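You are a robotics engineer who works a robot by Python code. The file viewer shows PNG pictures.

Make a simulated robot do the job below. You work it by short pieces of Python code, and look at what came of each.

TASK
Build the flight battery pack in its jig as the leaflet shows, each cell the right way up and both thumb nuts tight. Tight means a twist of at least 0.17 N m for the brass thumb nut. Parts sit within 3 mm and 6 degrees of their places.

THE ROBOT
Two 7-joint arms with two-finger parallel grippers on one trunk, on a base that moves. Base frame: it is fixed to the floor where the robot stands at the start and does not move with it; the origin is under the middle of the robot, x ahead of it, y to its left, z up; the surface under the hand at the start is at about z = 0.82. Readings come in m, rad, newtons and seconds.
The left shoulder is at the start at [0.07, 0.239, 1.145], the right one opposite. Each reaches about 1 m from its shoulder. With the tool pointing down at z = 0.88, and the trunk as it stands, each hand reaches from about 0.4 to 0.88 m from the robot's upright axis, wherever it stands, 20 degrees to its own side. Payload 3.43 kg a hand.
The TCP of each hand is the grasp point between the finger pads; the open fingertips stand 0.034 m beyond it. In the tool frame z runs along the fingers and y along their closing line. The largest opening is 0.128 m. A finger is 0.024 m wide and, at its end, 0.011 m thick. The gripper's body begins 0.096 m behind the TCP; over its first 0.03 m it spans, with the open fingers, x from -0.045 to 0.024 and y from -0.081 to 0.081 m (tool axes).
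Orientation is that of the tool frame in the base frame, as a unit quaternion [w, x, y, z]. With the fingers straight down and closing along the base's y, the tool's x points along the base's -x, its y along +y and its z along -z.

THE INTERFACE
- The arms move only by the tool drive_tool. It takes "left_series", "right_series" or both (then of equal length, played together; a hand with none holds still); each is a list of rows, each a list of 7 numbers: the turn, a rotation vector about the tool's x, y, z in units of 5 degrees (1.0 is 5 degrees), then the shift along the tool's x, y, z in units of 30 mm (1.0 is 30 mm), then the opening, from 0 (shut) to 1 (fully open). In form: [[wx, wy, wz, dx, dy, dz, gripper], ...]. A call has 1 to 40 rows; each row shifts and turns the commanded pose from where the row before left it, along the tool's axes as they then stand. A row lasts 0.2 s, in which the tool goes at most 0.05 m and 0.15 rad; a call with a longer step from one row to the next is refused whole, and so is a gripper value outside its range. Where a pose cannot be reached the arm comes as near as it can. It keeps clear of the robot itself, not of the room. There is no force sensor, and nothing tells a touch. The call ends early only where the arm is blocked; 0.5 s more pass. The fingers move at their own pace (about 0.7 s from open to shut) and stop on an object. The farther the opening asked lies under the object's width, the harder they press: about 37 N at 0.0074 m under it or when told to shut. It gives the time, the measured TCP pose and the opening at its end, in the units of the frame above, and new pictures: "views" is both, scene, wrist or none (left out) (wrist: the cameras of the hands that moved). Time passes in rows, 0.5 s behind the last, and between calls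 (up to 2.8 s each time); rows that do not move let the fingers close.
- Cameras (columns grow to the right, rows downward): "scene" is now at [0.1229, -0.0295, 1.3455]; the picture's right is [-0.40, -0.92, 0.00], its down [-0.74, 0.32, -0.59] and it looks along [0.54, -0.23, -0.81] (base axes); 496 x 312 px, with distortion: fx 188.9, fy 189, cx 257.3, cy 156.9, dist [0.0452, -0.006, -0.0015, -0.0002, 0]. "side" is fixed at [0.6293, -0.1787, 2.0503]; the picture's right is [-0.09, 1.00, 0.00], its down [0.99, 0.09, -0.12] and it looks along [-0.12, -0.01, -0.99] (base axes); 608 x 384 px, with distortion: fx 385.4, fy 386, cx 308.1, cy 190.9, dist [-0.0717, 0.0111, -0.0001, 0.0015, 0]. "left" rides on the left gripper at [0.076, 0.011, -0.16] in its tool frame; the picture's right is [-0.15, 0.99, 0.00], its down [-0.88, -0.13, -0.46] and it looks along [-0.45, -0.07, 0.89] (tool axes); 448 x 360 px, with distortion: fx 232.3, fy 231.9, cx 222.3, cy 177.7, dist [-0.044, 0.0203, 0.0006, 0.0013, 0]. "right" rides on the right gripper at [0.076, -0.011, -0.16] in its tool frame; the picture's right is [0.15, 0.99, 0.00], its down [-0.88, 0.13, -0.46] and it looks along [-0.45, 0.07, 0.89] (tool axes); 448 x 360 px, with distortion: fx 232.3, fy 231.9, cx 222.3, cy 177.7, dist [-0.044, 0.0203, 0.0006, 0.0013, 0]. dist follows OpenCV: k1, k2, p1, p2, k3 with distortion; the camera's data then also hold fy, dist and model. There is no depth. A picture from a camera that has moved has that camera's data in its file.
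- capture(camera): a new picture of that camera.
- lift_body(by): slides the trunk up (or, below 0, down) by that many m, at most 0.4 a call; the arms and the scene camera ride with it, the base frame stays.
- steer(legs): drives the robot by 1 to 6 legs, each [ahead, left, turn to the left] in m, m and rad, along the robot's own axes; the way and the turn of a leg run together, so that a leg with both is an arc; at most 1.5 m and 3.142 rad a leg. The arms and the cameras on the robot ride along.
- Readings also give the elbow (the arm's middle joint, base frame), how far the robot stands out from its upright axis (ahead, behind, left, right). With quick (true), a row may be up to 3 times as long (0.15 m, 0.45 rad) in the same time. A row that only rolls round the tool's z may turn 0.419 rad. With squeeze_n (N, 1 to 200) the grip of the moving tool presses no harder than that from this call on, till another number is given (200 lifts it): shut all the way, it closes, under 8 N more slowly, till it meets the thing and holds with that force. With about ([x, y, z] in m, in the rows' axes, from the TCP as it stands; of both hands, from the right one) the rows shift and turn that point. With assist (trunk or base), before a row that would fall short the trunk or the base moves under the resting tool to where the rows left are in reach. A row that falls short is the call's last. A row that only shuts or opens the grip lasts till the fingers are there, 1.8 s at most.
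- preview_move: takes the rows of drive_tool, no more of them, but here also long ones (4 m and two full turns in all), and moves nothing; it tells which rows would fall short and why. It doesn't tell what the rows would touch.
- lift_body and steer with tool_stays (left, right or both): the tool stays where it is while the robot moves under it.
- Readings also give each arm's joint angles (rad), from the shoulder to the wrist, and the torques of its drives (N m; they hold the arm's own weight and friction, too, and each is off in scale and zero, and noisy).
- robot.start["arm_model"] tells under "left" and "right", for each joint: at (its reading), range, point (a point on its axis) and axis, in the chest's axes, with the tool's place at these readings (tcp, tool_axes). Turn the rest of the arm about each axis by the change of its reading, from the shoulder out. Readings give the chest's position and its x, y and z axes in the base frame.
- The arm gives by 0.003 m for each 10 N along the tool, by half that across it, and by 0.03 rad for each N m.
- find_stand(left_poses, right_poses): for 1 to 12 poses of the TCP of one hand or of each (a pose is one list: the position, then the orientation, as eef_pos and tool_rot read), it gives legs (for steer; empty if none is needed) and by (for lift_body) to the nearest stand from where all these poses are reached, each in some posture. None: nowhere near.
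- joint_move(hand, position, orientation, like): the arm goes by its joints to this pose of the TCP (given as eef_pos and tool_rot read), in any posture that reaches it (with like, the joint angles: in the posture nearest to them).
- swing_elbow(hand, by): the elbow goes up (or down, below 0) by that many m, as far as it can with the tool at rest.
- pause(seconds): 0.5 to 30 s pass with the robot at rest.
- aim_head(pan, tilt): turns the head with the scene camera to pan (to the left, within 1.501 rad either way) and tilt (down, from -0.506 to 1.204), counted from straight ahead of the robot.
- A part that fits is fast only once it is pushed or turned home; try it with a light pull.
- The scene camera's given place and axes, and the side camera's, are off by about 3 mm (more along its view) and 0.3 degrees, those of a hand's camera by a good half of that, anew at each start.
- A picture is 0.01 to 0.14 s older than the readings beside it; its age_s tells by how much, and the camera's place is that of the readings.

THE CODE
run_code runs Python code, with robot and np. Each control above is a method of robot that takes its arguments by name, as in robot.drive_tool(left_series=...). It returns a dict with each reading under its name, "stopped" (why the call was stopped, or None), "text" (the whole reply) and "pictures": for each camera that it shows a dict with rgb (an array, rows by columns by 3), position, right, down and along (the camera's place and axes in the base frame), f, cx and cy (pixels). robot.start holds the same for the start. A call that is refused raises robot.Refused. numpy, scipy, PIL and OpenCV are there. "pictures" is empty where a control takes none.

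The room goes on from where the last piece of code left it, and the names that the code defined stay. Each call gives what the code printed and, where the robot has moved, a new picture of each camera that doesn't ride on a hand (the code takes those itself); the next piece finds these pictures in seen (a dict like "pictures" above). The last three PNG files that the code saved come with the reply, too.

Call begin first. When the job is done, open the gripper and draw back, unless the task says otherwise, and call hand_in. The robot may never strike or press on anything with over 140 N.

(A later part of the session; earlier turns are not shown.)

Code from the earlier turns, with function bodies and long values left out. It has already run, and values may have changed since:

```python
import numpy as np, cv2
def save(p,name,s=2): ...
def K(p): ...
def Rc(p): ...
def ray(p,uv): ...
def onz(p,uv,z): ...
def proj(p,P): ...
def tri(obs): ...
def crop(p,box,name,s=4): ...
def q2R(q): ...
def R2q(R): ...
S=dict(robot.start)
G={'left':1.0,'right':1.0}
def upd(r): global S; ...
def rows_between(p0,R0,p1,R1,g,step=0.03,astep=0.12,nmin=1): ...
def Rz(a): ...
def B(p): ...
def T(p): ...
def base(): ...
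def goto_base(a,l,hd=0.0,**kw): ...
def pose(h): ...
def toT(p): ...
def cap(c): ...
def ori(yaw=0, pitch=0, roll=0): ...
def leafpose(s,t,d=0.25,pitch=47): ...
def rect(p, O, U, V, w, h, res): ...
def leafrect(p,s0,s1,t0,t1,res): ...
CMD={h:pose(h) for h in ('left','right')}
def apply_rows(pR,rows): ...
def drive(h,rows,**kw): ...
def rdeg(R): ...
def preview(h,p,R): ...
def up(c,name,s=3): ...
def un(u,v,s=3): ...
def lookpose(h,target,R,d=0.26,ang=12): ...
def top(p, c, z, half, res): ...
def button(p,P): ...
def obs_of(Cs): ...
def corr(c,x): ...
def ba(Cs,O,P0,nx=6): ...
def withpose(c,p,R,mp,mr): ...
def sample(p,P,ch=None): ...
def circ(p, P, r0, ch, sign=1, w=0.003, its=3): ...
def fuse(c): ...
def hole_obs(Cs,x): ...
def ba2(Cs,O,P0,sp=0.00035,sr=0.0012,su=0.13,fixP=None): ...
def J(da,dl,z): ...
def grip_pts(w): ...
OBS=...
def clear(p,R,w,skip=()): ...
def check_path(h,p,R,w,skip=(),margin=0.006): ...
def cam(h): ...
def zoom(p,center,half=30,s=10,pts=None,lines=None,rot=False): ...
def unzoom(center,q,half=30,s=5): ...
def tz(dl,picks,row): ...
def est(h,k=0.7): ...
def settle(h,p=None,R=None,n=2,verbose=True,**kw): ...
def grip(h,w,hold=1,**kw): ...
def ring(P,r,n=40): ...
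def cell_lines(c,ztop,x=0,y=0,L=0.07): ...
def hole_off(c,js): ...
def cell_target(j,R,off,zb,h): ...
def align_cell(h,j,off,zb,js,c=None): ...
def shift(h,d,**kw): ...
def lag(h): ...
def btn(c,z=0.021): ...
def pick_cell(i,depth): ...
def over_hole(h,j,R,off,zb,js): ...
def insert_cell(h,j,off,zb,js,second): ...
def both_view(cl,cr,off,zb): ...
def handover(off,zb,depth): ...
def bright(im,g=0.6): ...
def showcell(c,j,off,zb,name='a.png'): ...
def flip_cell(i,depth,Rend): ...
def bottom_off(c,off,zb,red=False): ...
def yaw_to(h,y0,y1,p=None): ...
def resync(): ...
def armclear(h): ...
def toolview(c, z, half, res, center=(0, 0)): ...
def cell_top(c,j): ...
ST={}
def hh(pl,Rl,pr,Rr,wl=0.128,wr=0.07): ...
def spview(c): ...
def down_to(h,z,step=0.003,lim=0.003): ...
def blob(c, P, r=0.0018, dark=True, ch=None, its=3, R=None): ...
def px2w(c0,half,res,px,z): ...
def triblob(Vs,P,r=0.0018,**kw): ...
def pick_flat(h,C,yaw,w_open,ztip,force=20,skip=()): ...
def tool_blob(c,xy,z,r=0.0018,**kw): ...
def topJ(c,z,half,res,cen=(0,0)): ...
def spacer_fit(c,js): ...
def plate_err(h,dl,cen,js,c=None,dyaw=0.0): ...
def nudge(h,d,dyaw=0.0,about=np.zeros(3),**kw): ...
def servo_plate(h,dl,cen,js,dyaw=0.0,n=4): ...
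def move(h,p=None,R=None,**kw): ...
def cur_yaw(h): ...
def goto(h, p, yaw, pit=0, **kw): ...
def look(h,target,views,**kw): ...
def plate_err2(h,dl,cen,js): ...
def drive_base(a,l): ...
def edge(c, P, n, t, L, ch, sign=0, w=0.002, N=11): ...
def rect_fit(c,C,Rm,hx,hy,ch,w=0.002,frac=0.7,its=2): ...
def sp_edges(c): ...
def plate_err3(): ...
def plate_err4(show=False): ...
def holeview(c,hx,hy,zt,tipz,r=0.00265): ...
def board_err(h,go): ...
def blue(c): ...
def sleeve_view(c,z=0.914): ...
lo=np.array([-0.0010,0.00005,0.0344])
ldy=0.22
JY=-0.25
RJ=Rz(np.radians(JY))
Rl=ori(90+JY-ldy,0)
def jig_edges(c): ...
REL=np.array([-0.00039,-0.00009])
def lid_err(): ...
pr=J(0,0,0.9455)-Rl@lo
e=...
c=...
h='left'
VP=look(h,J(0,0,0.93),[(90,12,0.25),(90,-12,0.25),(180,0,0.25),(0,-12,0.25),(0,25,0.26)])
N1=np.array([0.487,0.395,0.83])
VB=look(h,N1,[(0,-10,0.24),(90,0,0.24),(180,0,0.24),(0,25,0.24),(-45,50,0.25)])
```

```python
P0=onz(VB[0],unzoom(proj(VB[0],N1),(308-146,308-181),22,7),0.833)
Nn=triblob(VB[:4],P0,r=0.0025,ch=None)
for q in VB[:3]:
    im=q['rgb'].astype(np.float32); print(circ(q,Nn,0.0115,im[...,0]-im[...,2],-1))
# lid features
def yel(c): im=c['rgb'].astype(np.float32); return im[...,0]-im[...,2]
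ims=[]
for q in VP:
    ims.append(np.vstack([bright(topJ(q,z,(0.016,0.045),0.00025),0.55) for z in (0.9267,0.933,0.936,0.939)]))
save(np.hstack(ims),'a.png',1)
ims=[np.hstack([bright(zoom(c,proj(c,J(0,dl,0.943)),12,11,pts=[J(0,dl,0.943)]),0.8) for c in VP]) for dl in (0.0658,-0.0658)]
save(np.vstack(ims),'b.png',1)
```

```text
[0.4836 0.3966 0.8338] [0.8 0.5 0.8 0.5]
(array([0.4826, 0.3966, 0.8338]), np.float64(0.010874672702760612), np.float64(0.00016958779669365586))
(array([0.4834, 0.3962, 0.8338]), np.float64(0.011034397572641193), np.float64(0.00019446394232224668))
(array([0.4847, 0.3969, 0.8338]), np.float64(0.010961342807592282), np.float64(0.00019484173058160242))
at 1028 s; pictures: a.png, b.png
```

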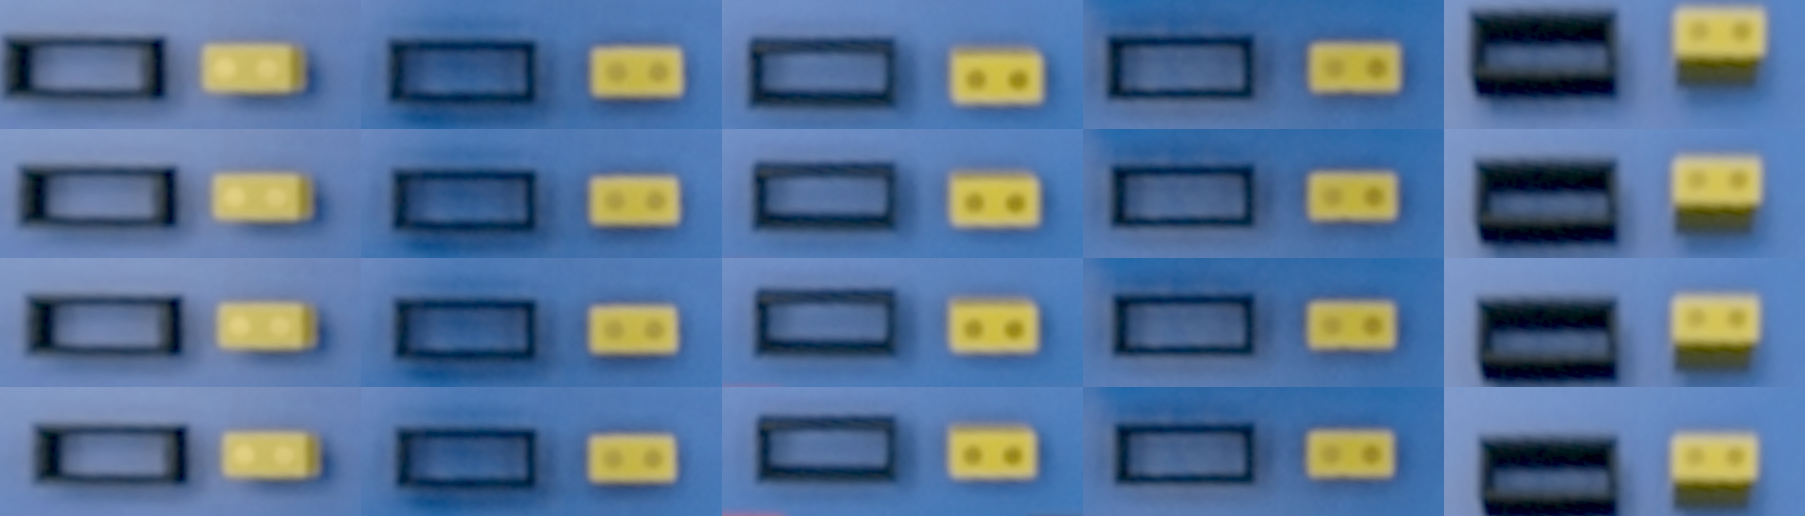

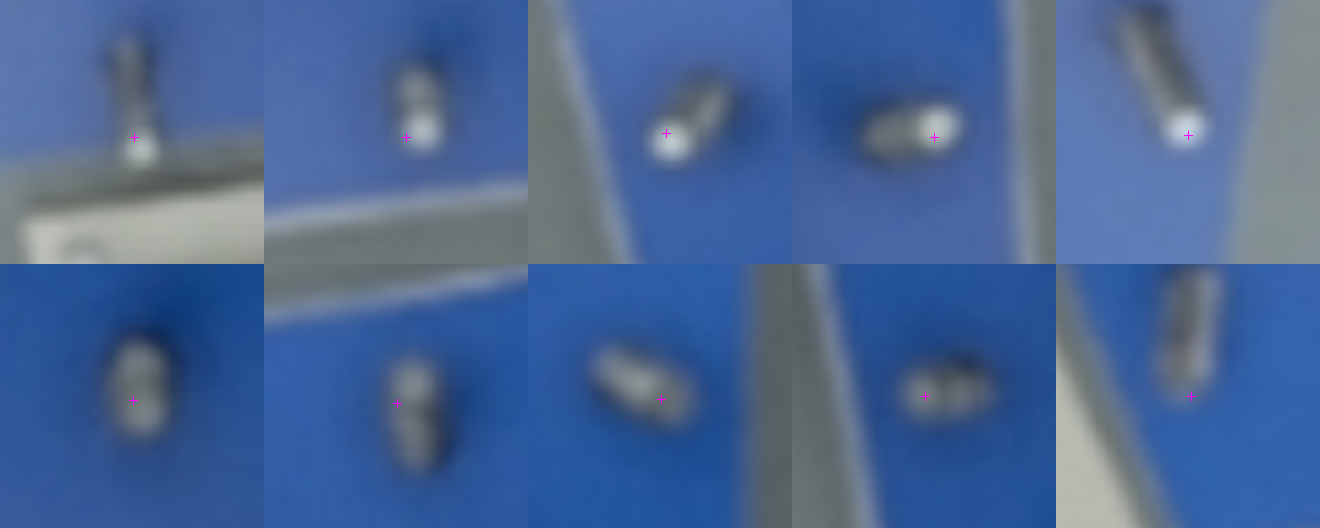

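```python
def mark_fit(c,side):
    im=c['rgb'].astype(np.float32)
    if side=='L': C,hx,hy,t=rect_fit(c,J(-0.026,0.0425,0.9267),RJ,0.006,0.01,im[...,0]-im[...,2],w=0.003,its=3)
    else: C,hx,hy,t=rect_fit(c,J(-0.026,-0.043,0.9267),RJ,0.006,0.01,im[...,2],w=0.003,its=3)
    return C,hx,hy
MK={}
for n,dl,row,pk in [('L',0.0658,0,[(140,148),(421,131),(671,142),(938,125),(1184,129)]),('R',-0.0658,1,[(141,416),(414,383),(674,402),(923,394),(1184,386)])]:
    ob=[(c,unzoom(proj(c,J(0,dl,0.943)),(q[0]-264*k,q[1]-264*row),12,11)) for k,(c,q) in enumerate(zip(VP,pk))]
    X,e=tri(ob); ST[n]=X; ms=[mark_fit(c,n) for c in VP]; M,e2=tri([(c,proj(c,m[0])) for c,m in zip(VP,ms)]); MK[n]=M
    print(n,X,np.round(np.array(e)*1000,1),M,np.round(np.array(e2)*1000,1),np.round([m[1:] for m in ms],4).tolist())
    print(np.round([(onz(c,uv,X[2])-onz(c,proj(c,m[0]),M[2]))[:2]*1000 for (c,uv),m in zip(ob,ms)],2).tolist())
h='left'; Nn=np.array([0.4836,0.3966,0.834])
move(h,[0.46,0.39,0.97],ori(-20,10),quiet=True); goto(h,[Nn[0],Nn[1],0.92],90)
z,cs=pick_flat(h,Nn,90,0.036,0.8265,force=25)
zs=z-0.834; print(zs)
save(np.hstack([toolview(q,zs,(0.025,0.025),0.000125) for q in cs]),'a.png',1)
for q in cs: print(np.round(tool_blob(q,(0,0),zs,r=0.0025)*1000,2))
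```

```text
L [0.3812 0.1202 0.944 ] [0.9 0.6 0.4 0.4 0.6] [0.356  0.0964 0.9279] [1.1 0.8 0.4 0.4 0.6] [[0.006, 0.0101], [0.006, 0.01], [0.006, 0.0101], [0.006, 0.01], [0.006, 0.01]]
[[25.35, 23.67], [25.22, 24.0], [25.14, 23.76], [24.87, 24.06], [25.23, 23.65]]
R [ 0.3808 -0.0114  0.9436] [1.4 1.2 0.9 0.6 0.8] [0.3556 0.0126 0.9278] [1.1 0.9 0.5 0.6 0.7] [[0.0057, 0.0098], [0.0057, 0.0098], [0.0057, 0.0096], [0.0057, 0.0097], [0.0057, 0.0098]]
[[25.32, -23.72], [25.1, -24.22], [25.37, -24.38], [25.29, -24.02], [24.95, -23.57]]
  left off [-1.   0.2 -0.7] [0.13 0.01 0.23]
  left now [0.4834 0.3966 0.8603] [-0.2  0.  -0.2] [ 0.15 -0.01  0.24] w 0.036
left width 0.0209
  lag mm [ 0.7 -0.  -0. ] [0.11 0.19 0.3 ] z 0.8605 w 0.0209
0.026420345254275057
[ 0.19  0.1  26.42]
[ 0.6  -0.51 26.42]
[ 0.57 -0.58 26.42]
at 1045 s; pictures: scene, side, a.png
```

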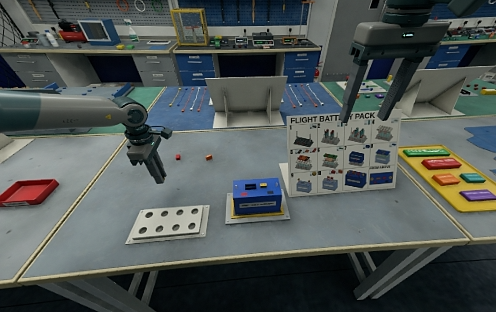

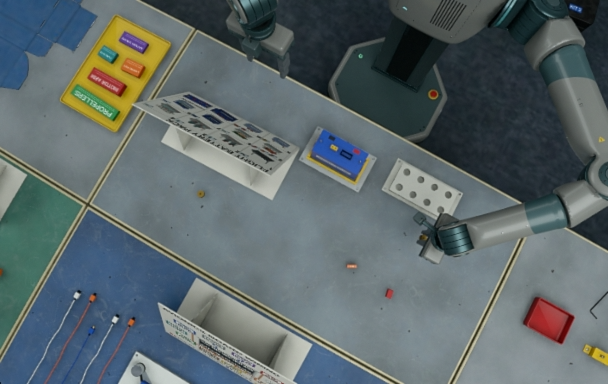

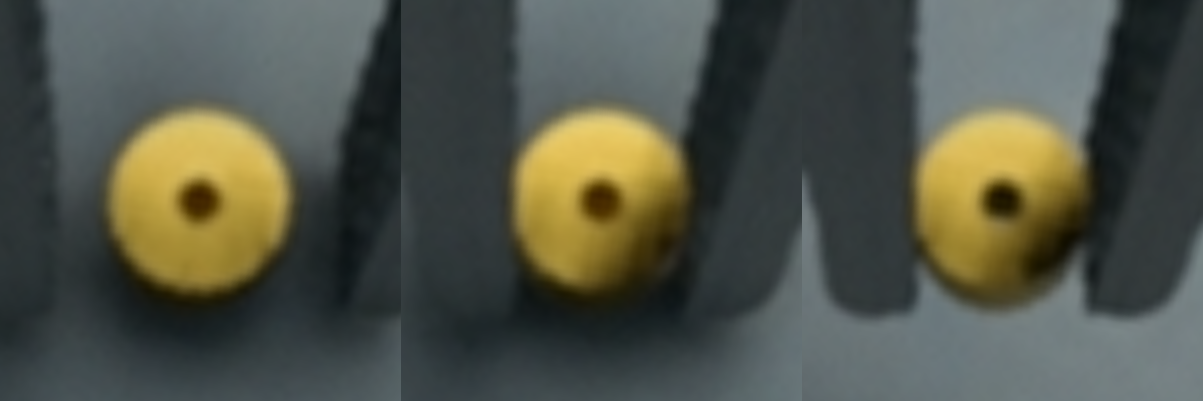

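```python
h='left'; RELM={'L':np.array([0.02516,0.02383]),'R':np.array([0.02521,-0.02398])}; ZL=0.9272
no=np.array([0.0,0.0,0.0404]); R90=ori(90,0)
def stud_at(c,side):
    C,hx,hy=mark_fit(c,side); C=onz(c,proj(c,C),ZL); return np.r_[C[:2]+RELM[side],0.9432],(hx,hy)
def nut_err(h,side,no):
    c=cam(h); X,hw=stud_at(c,side); e=X-(c['tcp']+c['Rt']@no); print('  stud',X,np.round(hw,4),'need',np.round(e*1000,2)); return e,c
pr=np.array([0.3812,0.1203,0.9455])-R90@no
goto(h,[0.45,0.3,1.02],90); goto(h,pr+[0,0,0.03],90)
Ro=ori(55,55); po=lookpose('right',[0.381,0.12,0.94],Ro,0.31,ang=10); print(po,hh(pr,R90,po,Ro,0.03,0.128))
goto('right',[0.28,-0.12,1.1],40,30); preview('right',po,Ro)
c=settle(h,pr,R90,skip=('studL','spacer'),step=0.01,n=2)
for i in range(3):
    e,c=nut_err(h,'L',no)
    if np.linalg.norm(e[:2])<0.0003: break
    nudge(h,[0.7*e[0],0.7*e[1],0])
save(zoom(c,(222,130),70,5),'a.png',1)
```

```text
[0.311  0.0392 1.0415] 0.039629304843355646
right hand would fall short: row 1, 2, 3, 4 (row 1: joint 4 at its end (1 is at the shoulder); short by 0.033 m and 0.105 rad; the last pose is in reach with the trunk moved by -0.1 m; with assist the robot looks for a place from which the rows are in reach)
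  left off [ 0.3 -0.1  1.4] [0.03 0.25 0.3 ]
  left off [ 2.5 -1.7 -0.2] [-0.13 -0.22 -0.33]
  left now [0.3814 0.1209 0.986 ] [0.2 0.6 0.1] [-0.09 -0.23  0.13] w 0.0209
  stud [0.3812 0.1201 0.9432] [0.006 0.01 ] need [-0.43 -0.74 -2.42]
  stud [0.3814 0.1196 0.9432] [0.006 0.01 ] need [-0.33 -0.14 -1.95]
  stud [0.3815 0.1196 0.9432] [0.006 0.01 ] need [-0.27 -0.1  -1.9 ]
at 1055 s; pictures: scene, side, a.png
```

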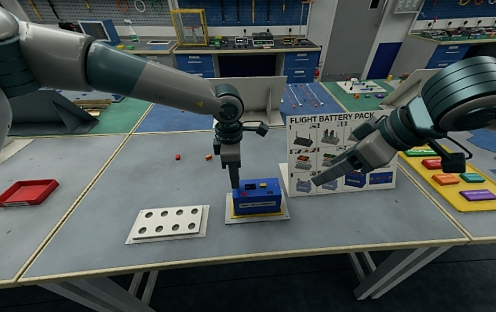

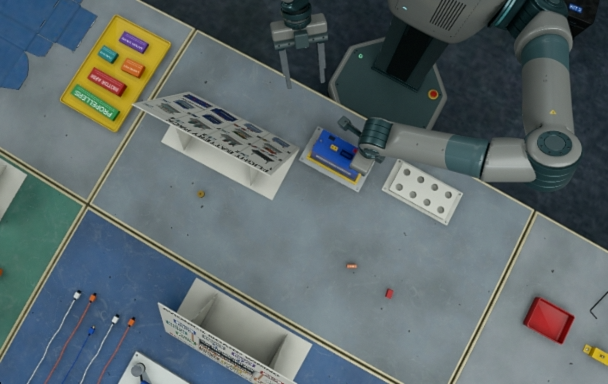

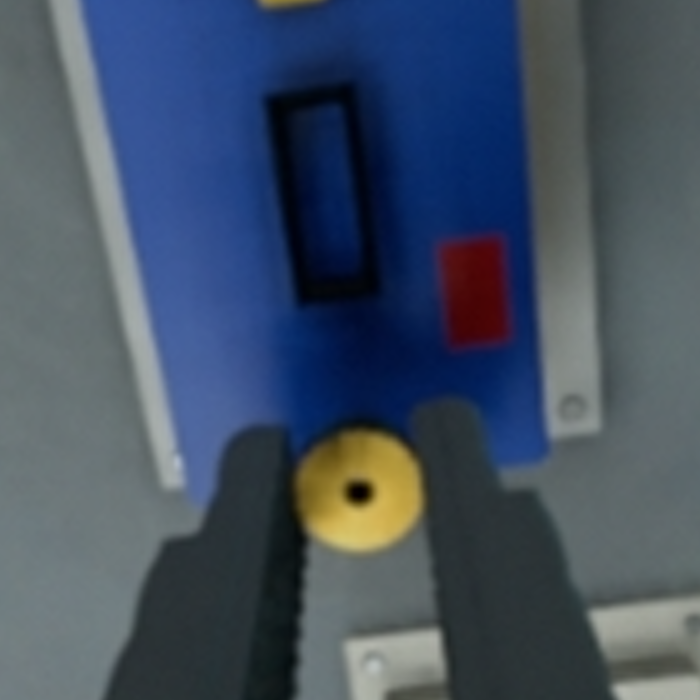

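```python
goto('right',[0.30,-0.2,1.2],0)
h='left'; e,c=nut_err(h,'L',no)
if np.linalg.norm(e[:2])>0.0005: nudge(h,[0.7*e[0],0.7*e[1],0]); e,c=nut_err(h,'L',no)
for z in (0.983,0.981,0.979,0.977,0.975,0.973,0.971,0.969,0.967):
    c,ok=down_to(h,z,step=0.002,lim=0.0022)
    if not ok: break
print('nut bottom at',c['tcp'][2]-no[2]); e,c=nut_err(h,'L',no)
save(np.hstack([zoom(c,(222,140),50,6),cv2.resize(toolview(c,0.0264,(0.02,0.02),0.0001),(600,600))]),'a.png',1)
```

```text
stud [0.3814 0.1196 0.9432] [0.006 0.01 ] need [-0.1   0.08 -2.05]
  lag mm [1.  0.4 0.2] [-0.03 -0.19  0.23] z 0.9832 w 0.0209
  lag mm [ 1.2  0.9 -0.6] [-0.04 -0.19  0.23] z 0.9804 w 0.0209
  lag mm [ 0.9  1.3 -1.3] [-0.06 -0.22  0.25] z 0.9777 w 0.0209
  lag mm [-0.1  0.9 -1.5] [-0.04 -0.21  0.28] z 0.9755 w 0.0209
  lag mm [ 0.4  0.3 -0.7] [-0.05 -0.22  0.24] z 0.9743 w 0.0209
  lag mm [ 0.1 -0.  -1.4] [ 0.06 -0.08  0.23] z 0.9716 w 0.0209
  lag mm [0.3 0.1 0.7] [ 0.15 -0.03  0.22] z 0.9717 w 0.0209
  lag mm [ 0.3 -0.   2.5] [ 0.05 -0.06  0.21] z 0.9715 w 0.0209
nut bottom at 0.9311412331068352
  stud [0.3809 0.1199 0.9432] [0.006 0.01 ] need [-0.12  0.19 12.06]
at 1063 s; pictures: scene, side, a.png
```

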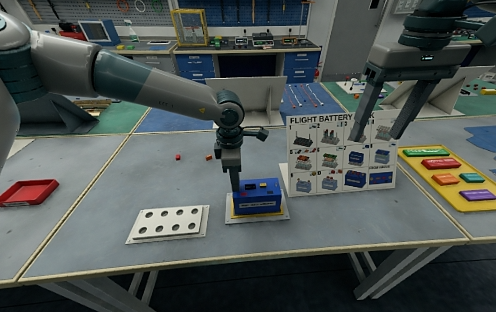

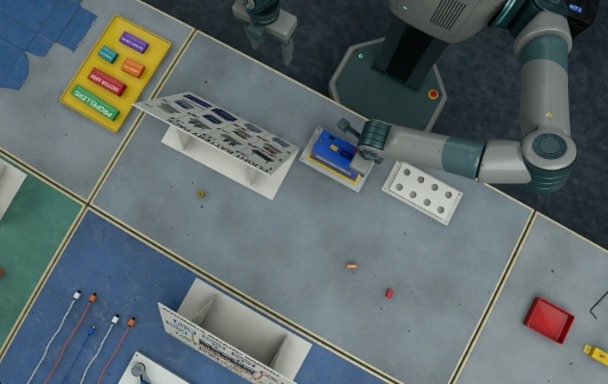

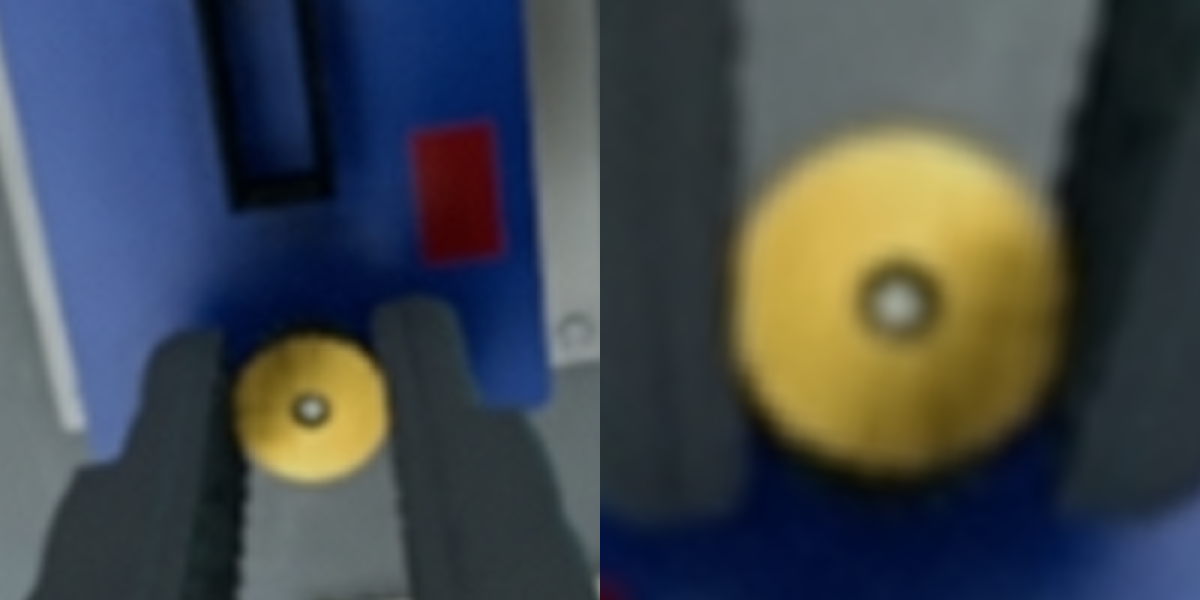

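```python
def roll(h,deg,dz=0.0,rate=12,hold=1,**kw):
    # deg>0: clockwise from above (about tool z); dz>0: down
    n=max(1,int(np.ceil(abs(deg)/(rate if dz==0 else min(rate,8)))))
    return drive(h,[[0,0,deg/n/5,0,0,dz/n/0.03,float(G[h])]]*n+[[0,0,0,0,0,0,float(G[h])]]*hold,**kw)
def tq(h,n=1):
    v=[S[h+'_joint torques'][6]]
    for i in range(n-1): upd(robot.pause(seconds=0.5)); v.append(S[h+'_joint torques'][6])
    return v
def status(h,n=1):
    v=tq(h,n); c=cam(h); d=c['tcp']-CMD[h][0]
    print('  yaw %.0f j7 %.2f z %.4f lag'%(cur_yaw(h),S[h+'_joint angles'][6],c['tcp'][2]),np.round(d*1000,1),np.round(rdeg(c['Rt']@CMD[h][1].T),2),'tq',v,round(float(np.mean(v)),3),'w',S[h+'_gripper_width']); return c
h='left'; status(h,6); ims=[]
for i in range(3):
    roll(h,45); c=status(h,3); ims.append(toolview(c,0.0264,(0.02,0.02),0.0001))
save(np.hstack(ims),'a.png',1)
```

```text
yaw 90 j7 -0.15 z 0.9716 lag [ 0.6 -0.   2.6] [ 0.09 -0.09  0.11] tq [0.4, 0.33, 0.18, 0.41, 0.37, 0.39] 0.347 w 0.0209
  yaw 45 j7 -0.92 z 0.9718 lag [ 0.2 -0.3  2.8] [-0.01 -0.12  0.22] tq [0.23, 0.27, 0.36] 0.287 w 0.0209
  yaw -0 j7 -1.69 z 0.9703 lag [0.2 0.8 1.3] [-0.   -0.12  0.22] tq [0.26, 0.22, 0.3] 0.26 w 0.0209
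  yaw -45 j7 -2.46 z 0.9710 lag [0.9 0.8 2. ] [0.17 0.01 0.35] tq [0.28, 0.28, 0.33] 0.297 w 0.0209
at 1073 s; pictures: scene, side, a.png
```

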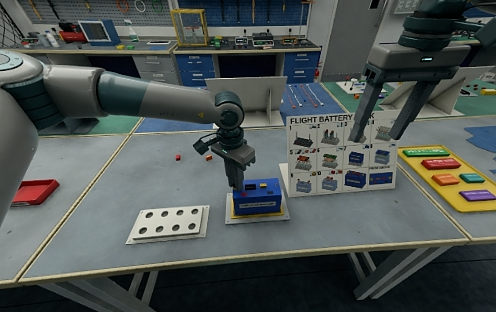

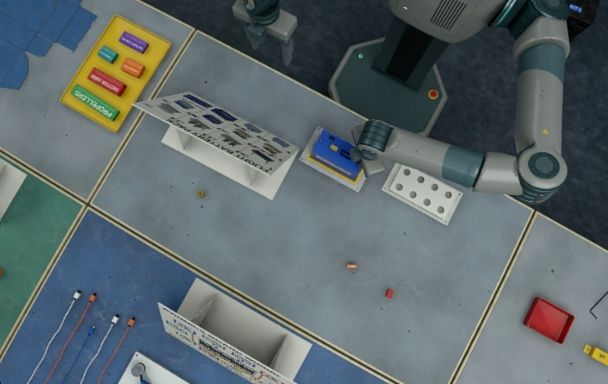

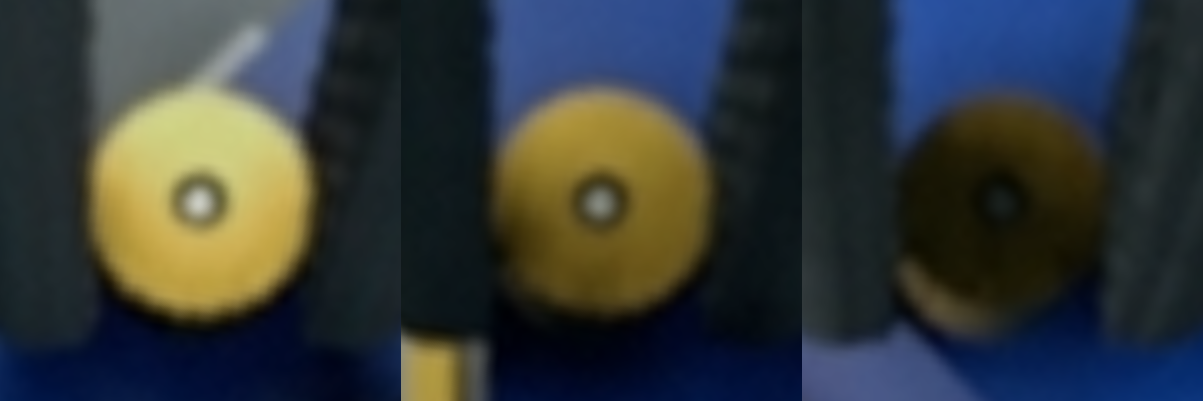

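```python
def regrip(h,side,y0,z,force):
    grip(h,0.030,hold=1); shift(h,[0,0,0.9765-CMD[h][0][2]],hold=0)
    roll(h,cur_yaw(h)-y0,rate=20,hold=1)
    X=ST[side]; settle(h,[X[0],X[1],z+0.002],ori(y0,0),n=2,skip='all',verbose=False); shift(h,[0,0,-0.002]);
    grip(h,0,hold=3,squeeze_n=force)
    c=status(h); print('   nut in hand',np.round(tool_blob(c,(0,0),c['tcp'][2]-0.943,r=0.0025)*1000,1)); return c
ST['L']=np.array([0.3811,0.1199,0.9432])
h='left'; c=regrip(h,'L',215,0.9705,10); ims=[toolview(c,0.0264,(0.02,0.02),0.000125)]
for i in range(4):
    roll(h,64,dz=0.0004); c=status(h,4); ims.append(toolview(c,0.0264,(0.02,0.02),0.000125))
save(np.hstack(ims),'a.png',1)
```

```text
left width 0.0299
left width 0.0212
  yaw 215 j7 1.94 z 0.9710 lag [-0.4  0.6  0.5] [ 0.06  0.05 -0.09] tq [0.38] 0.38 w 0.0212
   nut in hand [-1.  -0.5 28. ]
  yaw 151 j7 0.89 z 0.9704 lag [-0.9  0.1  0.3] [ 0.48 -0.   -0.23] tq [0.35, 0.28, 0.3, 0.21] 0.285 w 0.0212
  yaw 87 j7 -0.19 z 0.9709 lag [-0.9  2.   1.2] [ 0.2  -0.21 -0.05] tq [0.22, 0.3, 0.26, 0.3] 0.27 w 0.0212
  yaw 23 j7 -1.28 z 0.9694 lag [-1.4  0.9  0.1] [ 0.2  -0.13  0.07] tq [0.31, 0.31, 0.32, 0.33] 0.318 w 0.0213
  yaw -41 j7 -2.39 z 0.9693 lag [-1.1  1.2  0.4] [ 0.25 -0.28  0.01] tq [0.29, 0.38, 0.39, 0.31] 0.343 w 0.0213
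at 1097 s; pictures: scene, side, a.png
```

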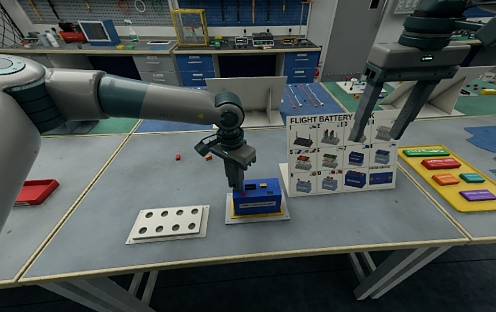

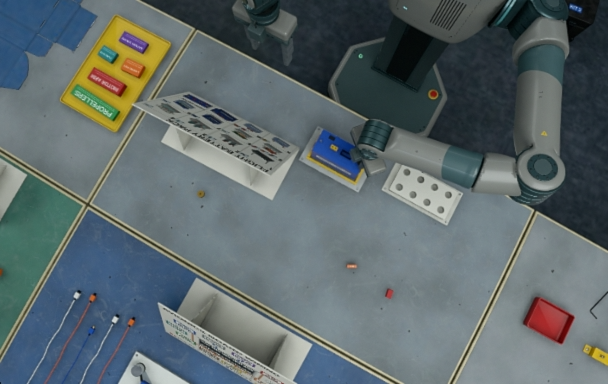

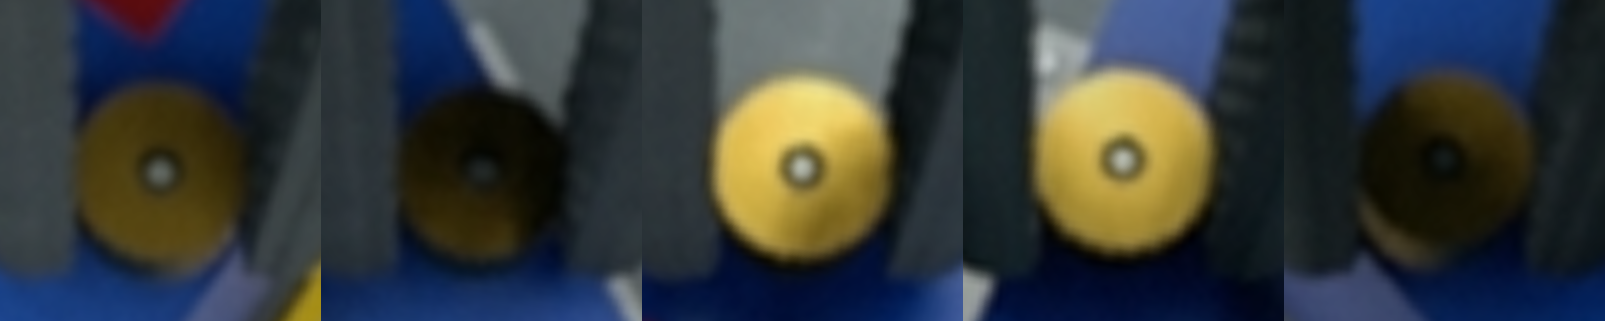

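```python
h='left'; c=regrip(h,'L',215,0.9705,10); ims=[toolview(c,0.0264,(0.02,0.02),0.000125)]
for i in range(4):
    roll(h,64,dz=0.0004); c=status(h,5); ims.append(toolview(c,0.0264,(0.02,0.02),0.000125))
save(np.hstack(ims),'a.png',1)
def side_look(h,side,yaw=-60,name='b.png'):
    X=ST[side]*[1,1,0]+[0,0,0.932]
    grip(h,0.030,hold=1); shift(h,[0,0,0.04]); grip(h,0.128)
    R=ori(yaw,58); move(h,lookpose(h,X,R,0.25,ang=10),R,hold=3,quiet=True); c=cam(h)
    L=[ring(X*[1,1,0]+[0,0,z],r) for z,r in ((0.9408,0.011),(0.9268,0.008))]
    q=dict(c); q['rgb']=bright(c['rgb'],0.7)
    save(np.hstack([zoom(q,proj(q,X),22,14,rot=True,lines=L),zoom(q,proj(q,X),22,14,rot=True)]),name,1); return c
c=side_look(h,'L',-65)
```

```text
left width 0.0299
left width 0.0214
  yaw 215 j7 1.94 z 0.9708 lag [-0.5 -0.1  0.3] [0.46 0.02 0.02] tq [0.36] 0.36 w 0.0214
   nut in hand [-0.9 -0.8 27.8]
  yaw 151 j7 0.89 z 0.9719 lag [-0.8  1.1  1.8] [0.41 0.1  0.1 ] tq [0.3, 0.38, 0.4, 0.33, 0.32] 0.346 w 0.0215
  yaw 87 j7 -0.18 z 0.9710 lag [-0.6  0.6  1.3] [ 0.33 -0.45  0.1 ] tq [0.35, 0.3, 0.27, 0.32, 0.42] 0.332 w 0.0215
  yaw 23 j7 -1.28 z 0.9693 lag [ 0.4  0.7 -0. ] [ 0.26 -0.27  0.11] tq [0.26, 0.24, 0.3, 0.37, 0.34] 0.302 w 0.0215
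  yaw -41 j7 -2.40 z 0.9691 lag [0.6 0.3 0.2] [ 0.16 -0.13  0.03] tq [0.25, 0.16, 0.31, 0.34, 0.29] 0.27 w 0.0215
left width 0.0306
left width 0.1279
at 1128 s; pictures: scene, side, a.png, b.png
```

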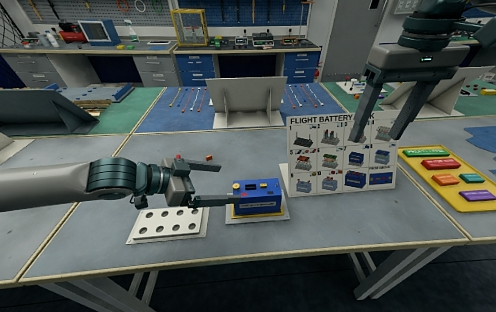

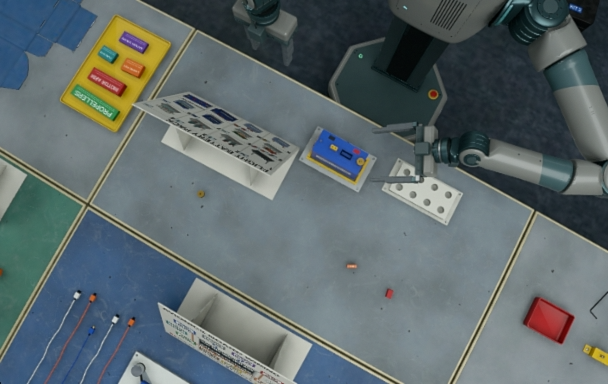

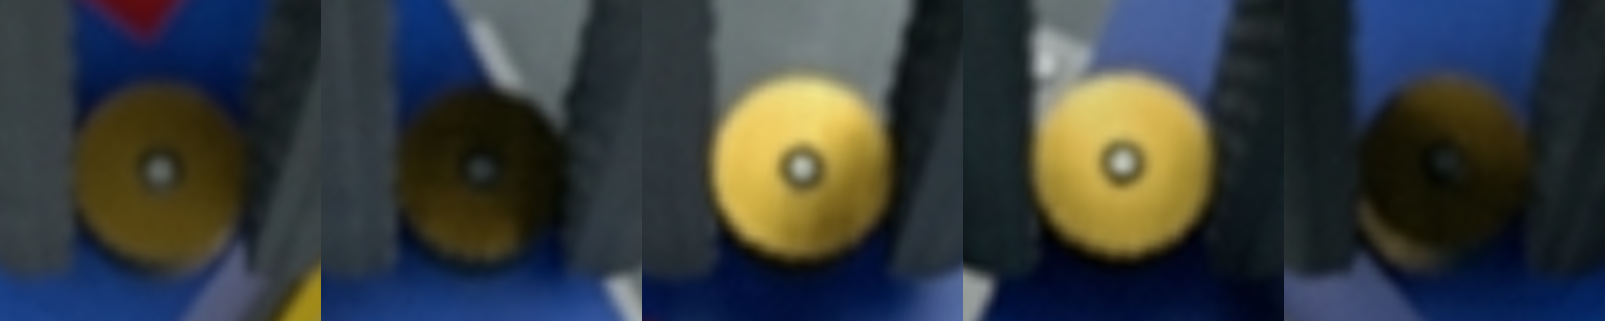

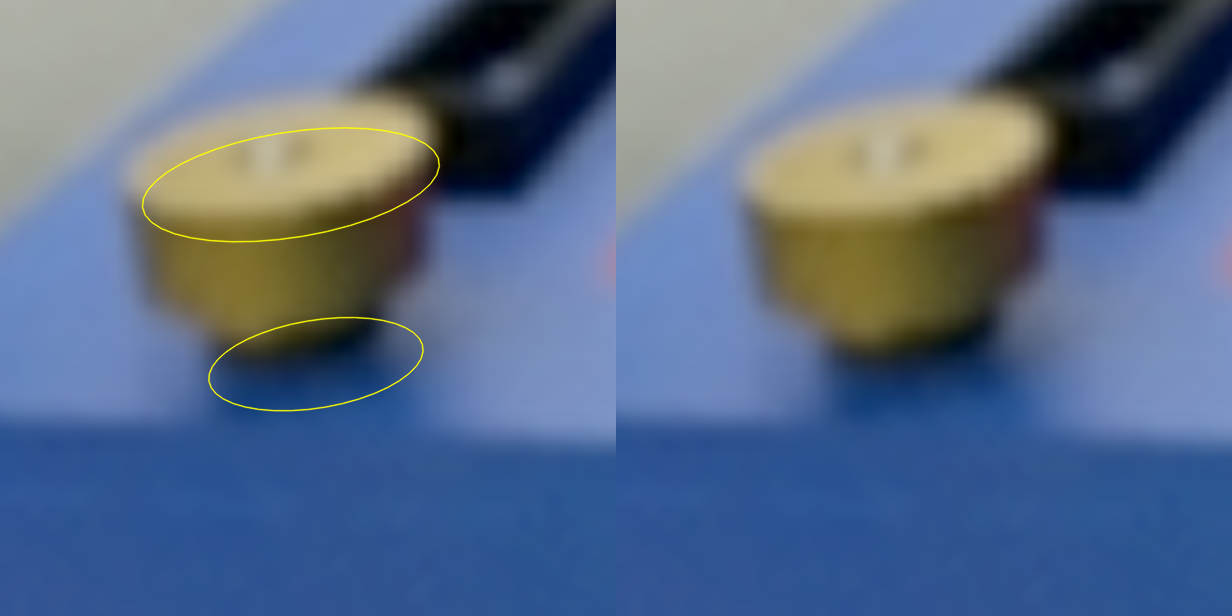

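```python
h='left'; X=ST['L']
goto(h,[X[0]-0.02,X[1]+0.03,1.03],0,g=0.03/0.128); goto(h,[X[0],X[1],1.0],100)
def stroke(h,side,force,z=0.9700,y0=215,parts=4,deg=64,n=5,base=0.31,sgn=-1):
    regrip(h,side,y0,z,force); out=[]
    for i in range(parts):
        roll(h,deg,dz=0.0002); v=tq(h,n); c=cam(h); t=sgn*(np.mean(v)-base); out.append(t)
        print('  yaw %.0f z %.4f twist %.2f'%(cur_yaw(h),c['tcp'][2],t),np.round((c['tcp']-CMD[h][0])*1000,1),np.round(rdeg(c['Rt']@CMD[h][1].T),2))
        if t>0.11: break
    return out,c
for k in range(4):
    out,c=stroke(h,'L',10)
    if out[-1]>0.11: break
save(toolview(c,0.0274,(0.03,0.03),0.0001),'a.png',1)
```

```text
left width 0.0318
left width 0.0214
  yaw 215 j7 2.05 z 0.9693 lag [-0.7 -0.2 -0.7] [ 0.05 -0.14  0.11] tq [0.4] 0.4 w 0.0214
   nut in hand [-0.9 -0.5 26.3]
  yaw 151 z 0.9689 twist 0.02 [-0.9  0.6 -0.9] [-0.01 -0.15  0.  ]
  yaw 87 z 0.9690 twist -0.03 [-0.5  1.1 -0.6] [ 0.39 -0.18 -0.22]
  yaw 23 z 0.9686 twist -0.03 [-0.3  0.9 -0.8] [ 0.05 -0.55 -0.12]
  yaw -41 z 0.9691 twist 0.04 [-0.1  0.7 -0.1] [-0.34 -0.52  0.07]
left width 0.0305
left width 0.0211
  yaw 215 j7 2.04 z 0.9692 lag [ 0.   1.  -0.8] [ 0.13 -0.03 -0.12] tq [0.4] 0.4 w 0.0211
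   nut in hand [-1.  -0.6 26.2]
  yaw 151 z 0.9690 twist -0.06 [ 0.2  0.8 -0.8] [0.07 0.2  0.02]
  yaw 87 z 0.9695 twist 0.06 [-0.2  1.5 -0.1] [ 0.1  -0.01 -0.11]
  yaw 23 z 0.9689 twist -0.04 [ 0.2  1.1 -0.5] [ 0.05  0.11 -0.15]
  yaw -41 z 0.9691 twist -0.08 [ 0.3  0.5 -0.1] [0.17 0.26 0.11]
left width 0.0303
left width 0.0215
  yaw 215 j7 2.03 z 0.9703 lag [-0.2  0.1  0.3] [ 0.01 -0.03  0.14] tq [0.19] 0.19 w 0.0215
   nut in hand [ 0.   0.2 27.3]
  yaw 151 z 0.9702 twist -0.04 [-0.4  1.4  0.4] [0.45 0.13 0.18]
  yaw 87 z 0.9698 twist -0.03 [-0.5  1.6  0.2] [-0.04 -0.49  0.35]
  yaw 23 z 0.9696 twist 0.02 [0.5 0.4 0.2] [ 0.36 -0.53 -0.06]
  yaw -41 z 0.9697 twist -0.02 [-0.4  1.9  0.5] [ 0.24 -0.03  0.03]
left width 0.0302
left width 0.0212
  yaw 215 j7 2.01 z 0.9692 lag [ 1.   0.4 -0.8] [ 0.16  0.13 -0.33] tq [0.37] 0.37 w 0.0212
   nut in hand [-0.5 -0.4 26.2]
  yaw 151 z 0.9709 twist 0.02 [ 0.6 -0.5  1.1] [ 0.05 -0.12 -0.2 ]
  yaw 87 z 0.9701 twist 0.03 [-0.1 -0.8  0.5] [ 0.12  0.14 -0.13]
  yaw 23 z 0.9712 twist 0.00 [0.1 0.7 1.8] [ 0.22  0.12 -0.04]
  yaw -41 z 0.9703 twist -0.07 [0.1 0.4 1.1] [ 0.    0.11 -0.05]
at 1235 s; pictures: scene, side, a.png
```

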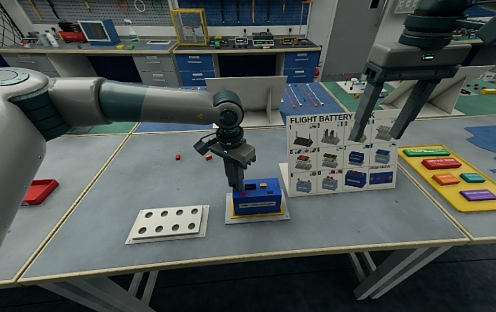

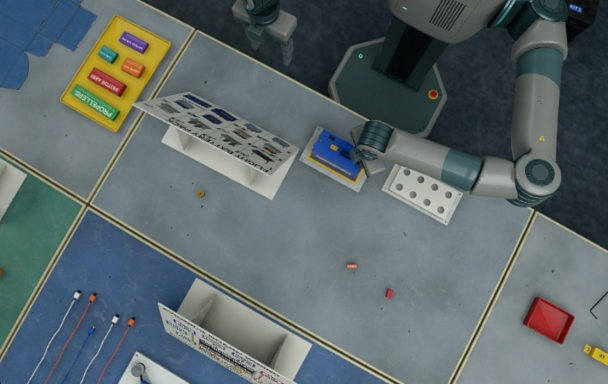

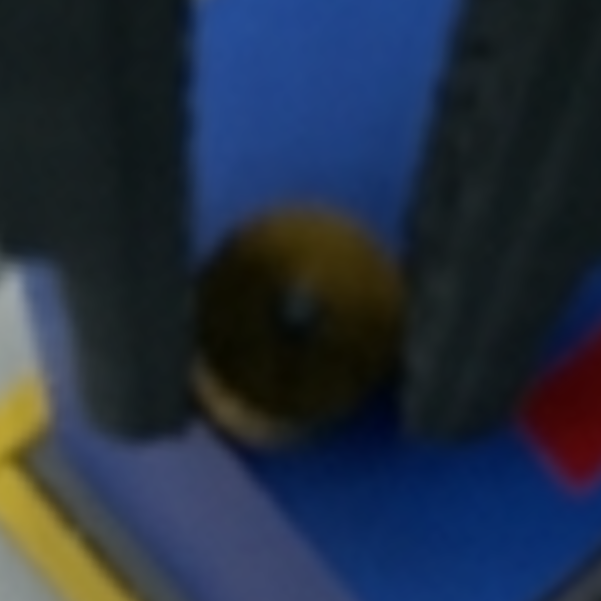

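```python
c=side_look('left','L',-65)
```

```text
left width 0.0298
left width 0.1277
at 1241 s; pictures: scene, side, b.png
```

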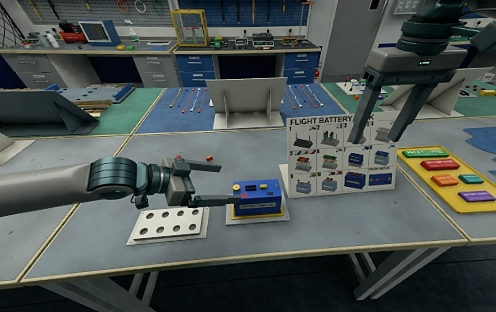

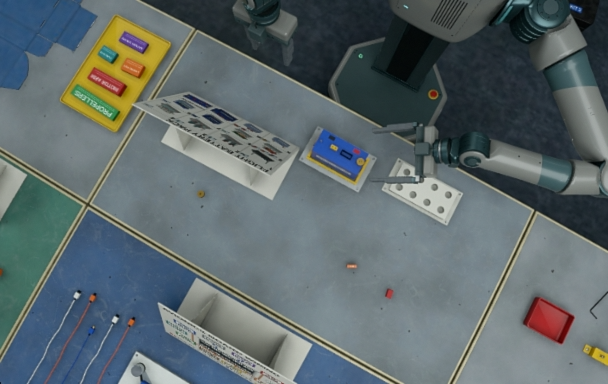

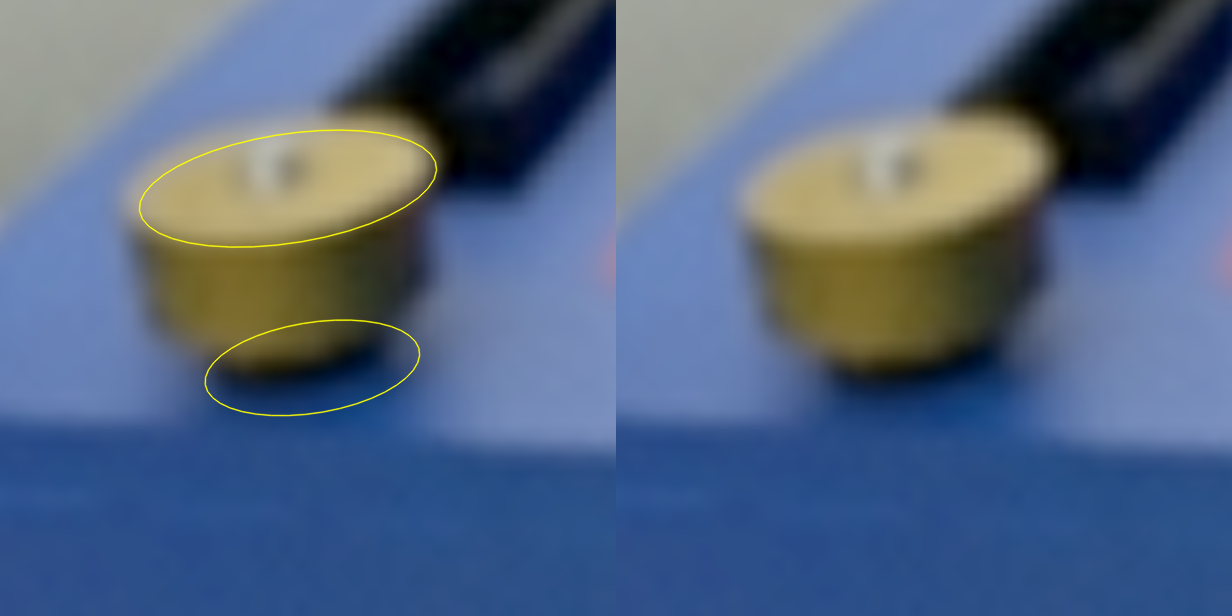

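```python
h='left'; X=ST['L']
goto(h,[X[0]-0.02,X[1]+0.03,1.03],0,g=0.03/0.128); goto(h,[X[0],X[1],1.0],100)
def stroke(h,side,force,z=0.9695,y0=215,parts=6,deg=42,n=4,base=0.31,sgn=-1,lim=0.12):
    regrip(h,side,y0,z,force); out=[]
    for i in range(parts):
        roll(h,deg,hold=0,rate=8); v=tq(h,n); c=cam(h); t=sgn*(np.array(v)-base); out.append(t.mean())
        print('  yaw %.0f z %.4f twist %.2f'%(cur_yaw(h),c['tcp'][2],t.mean()),np.round(t,2),np.round((c['tcp']-CMD[h][0])*1000,1),np.round(rdeg(c['Rt']@CMD[h][1].T),2),S[h+'_gripper_width'])
        if t.mean()>lim: break
    return out,c
for k in range(3):
    out,c=stroke(h,'L',12)
    if out[-1]>0.12: break
save(toolview(c,0.0274,(0.03,0.03),0.0001),'a.png',1)
```

```text
left width 0.031
left width 0.0212
  yaw 215 j7 2.08 z 0.9692 lag [-0.1  0.9 -0.3] [ 0.13  0.09 -0.01] tq [0.38] 0.38 w 0.0212
   nut in hand [ 1.5  0.7 26.2]
  yaw 173 z 0.9704 twist 0.01 [-0.06  0.01  0.05  0.04] [-0.7  1.3  0.9] [0.2  0.28 0.05] 0.0212
  yaw 131 z 0.9707 twist -0.01 [ 0.08 -0.01 -0.15  0.06] [ 1.4 -0.2  1.2] [ 0.14 -0.07 -0.09] 0.0212
  yaw 89 z 0.9707 twist -0.05 [-0.07 -0.02 -0.03 -0.07] [ 0.  -0.6  1.2] [ 0.12 -0.12  0.14] 0.021
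  yaw 47 z 0.9707 twist 0.02 [ 0.13  0.03 -0.05 -0.01] [-0.5  0.2  1.2] [ 0.24 -0.12 -0.21] 0.0212
  yaw 5 z 0.9698 twist 0.00 [ 0.01  0.14 -0.07 -0.07] [-0.3  1.2  0.3] [ 0.35  0.2  -0.09] 0.0212
  yaw -37 z 0.9705 twist 0.07 [ 0.21  0.06 -0.03  0.05] [0.9 0.9 1. ] [ 0.01 -0.33 -0.12] 0.0216
left width 0.0298
left width 0.021
  yaw 215 j7 2.09 z 0.9698 lag [-0.3  0.5  0.3] [ 0.23 -0.01  0.18] tq [0.32] 0.32 w 0.021
   nut in hand [ 0.5  1.2 26.8]
  yaw 173 z 0.9701 twist 0.04 [-0.03  0.06  0.04  0.1 ] [1.6 1.  0.6] [ 0.25 -0.16  0.01] 0.0207
  yaw 131 z 0.9698 twist 0.00 [ 0.04 -0.08  0.01  0.04] [ 1.9 -0.9  0.3] [ 0.19 -0.12  0.23] 0.0207
  yaw 89 z 0.9699 twist 0.00 [ 0.09  0.01  0.05 -0.13] [0.4 0.9 0.4] [-0.08 -0.14  0.26] 0.0208
  yaw 47 z 0.9706 twist 0.03 [ 0.02  0.15 -0.   -0.04] [0.2 0.6 1.1] [ 0.16 -0.17  0.12] 0.0208
  yaw 5 z 0.9705 twist -0.01 [ 0.06 -0.13 -0.01  0.02] [0.6 1.3 1. ] [ 0.22 -0.05  0.18] 0.0215
  yaw -37 z 0.9691 twist 0.01 [ 0.07 -0.02 -0.08  0.07] [ 1.2  1.7 -0.4] [0.06 0.05 0.2 ] 0.0215
left width 0.0304
left width 0.021
  yaw 215 j7 2.08 z 0.9698 lag [1.4 1.  0.3] [ 0.2  -0.07  0.16] tq [0.53] 0.53 w 0.021
   nut in hand [-0.6 -0.9 26.8]
  yaw 173 z 0.9698 twist 0.05 [ 0.05  0.07  0.09 -0.  ] [0.5 1.5 0.3] [0.19 0.18 0.01] 0.0211
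  yaw 131 z 0.9702 twist -0.05 [-0.06 -0.08  0.09 -0.14] [0.3 1.  0.7] [ 0.29 -0.37  0.4 ] 0.0211
  yaw 89 z 0.9699 twist -0.04 [-0.06 -0.   -0.05 -0.03] [ 0.4 -0.5  0.4] [ 0.04 -0.01  0.02] 0.0211
  yaw 47 z 0.9707 twist 0.01 [-0.01  0.01  0.03  0.02] [-0.5  0.6  1.2] [ 0.34  0.06 -0.05] 0.0214
  yaw 5 z 0.9703 twist -0.08 [-0.12 -0.04 -0.03 -0.12] [-0.6  1.2  0.8] [ 0.23 -0.03  0.01] 0.0214
  yaw -37 z 0.9699 twist 0.04 [ 0.1  -0.01  0.06  0.03] [0.1 0.  0.4] [ 0.15  0.02 -0.02] 0.0215
at 1332 s; pictures: scene, side, a.png
```

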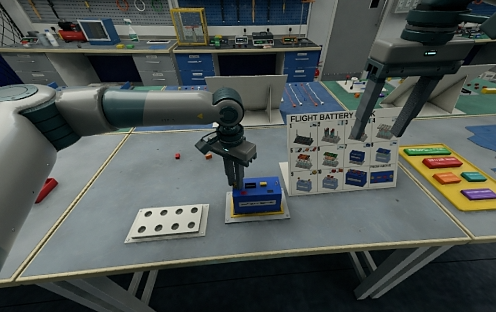

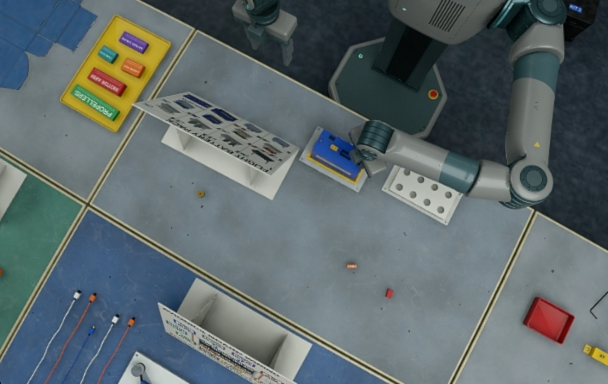

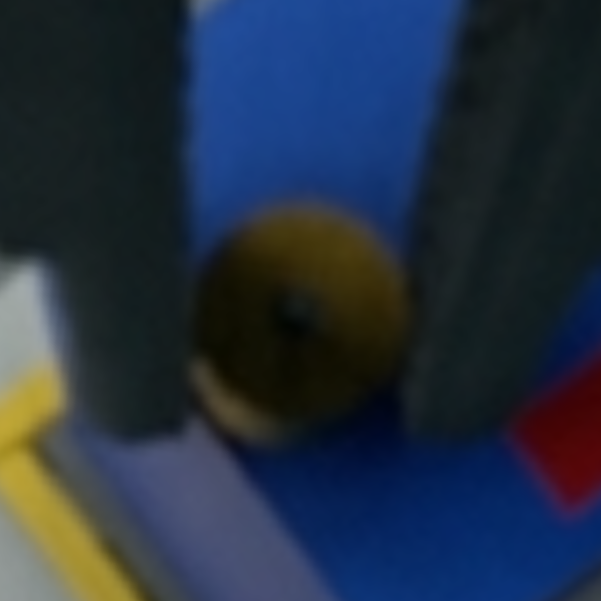

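```python
cprev=None
c=side_look('left','L',-65); SV=[c]
R=ori(-80,72); move('left',lookpose('left',ST['L']*[1,1,0]+[0,0,0.932],R,0.245,ang=17),R,hold=3,quiet=True); c=cam('left'); SV.append(c)
q=dict(c); q['rgb']=bright(c['rgb'],0.6); X=ST['L']*[1,1,0]+[0,0,0.932]
save(zoom(q,proj(q,X),30,14,rot=True),'a.png',1); print(c['position'])
```

```text
left width 0.0302
left width 0.1278
[0.3388 0.3616 0.9378]
at 1340 s; pictures: scene, side, b.png, a.png
```

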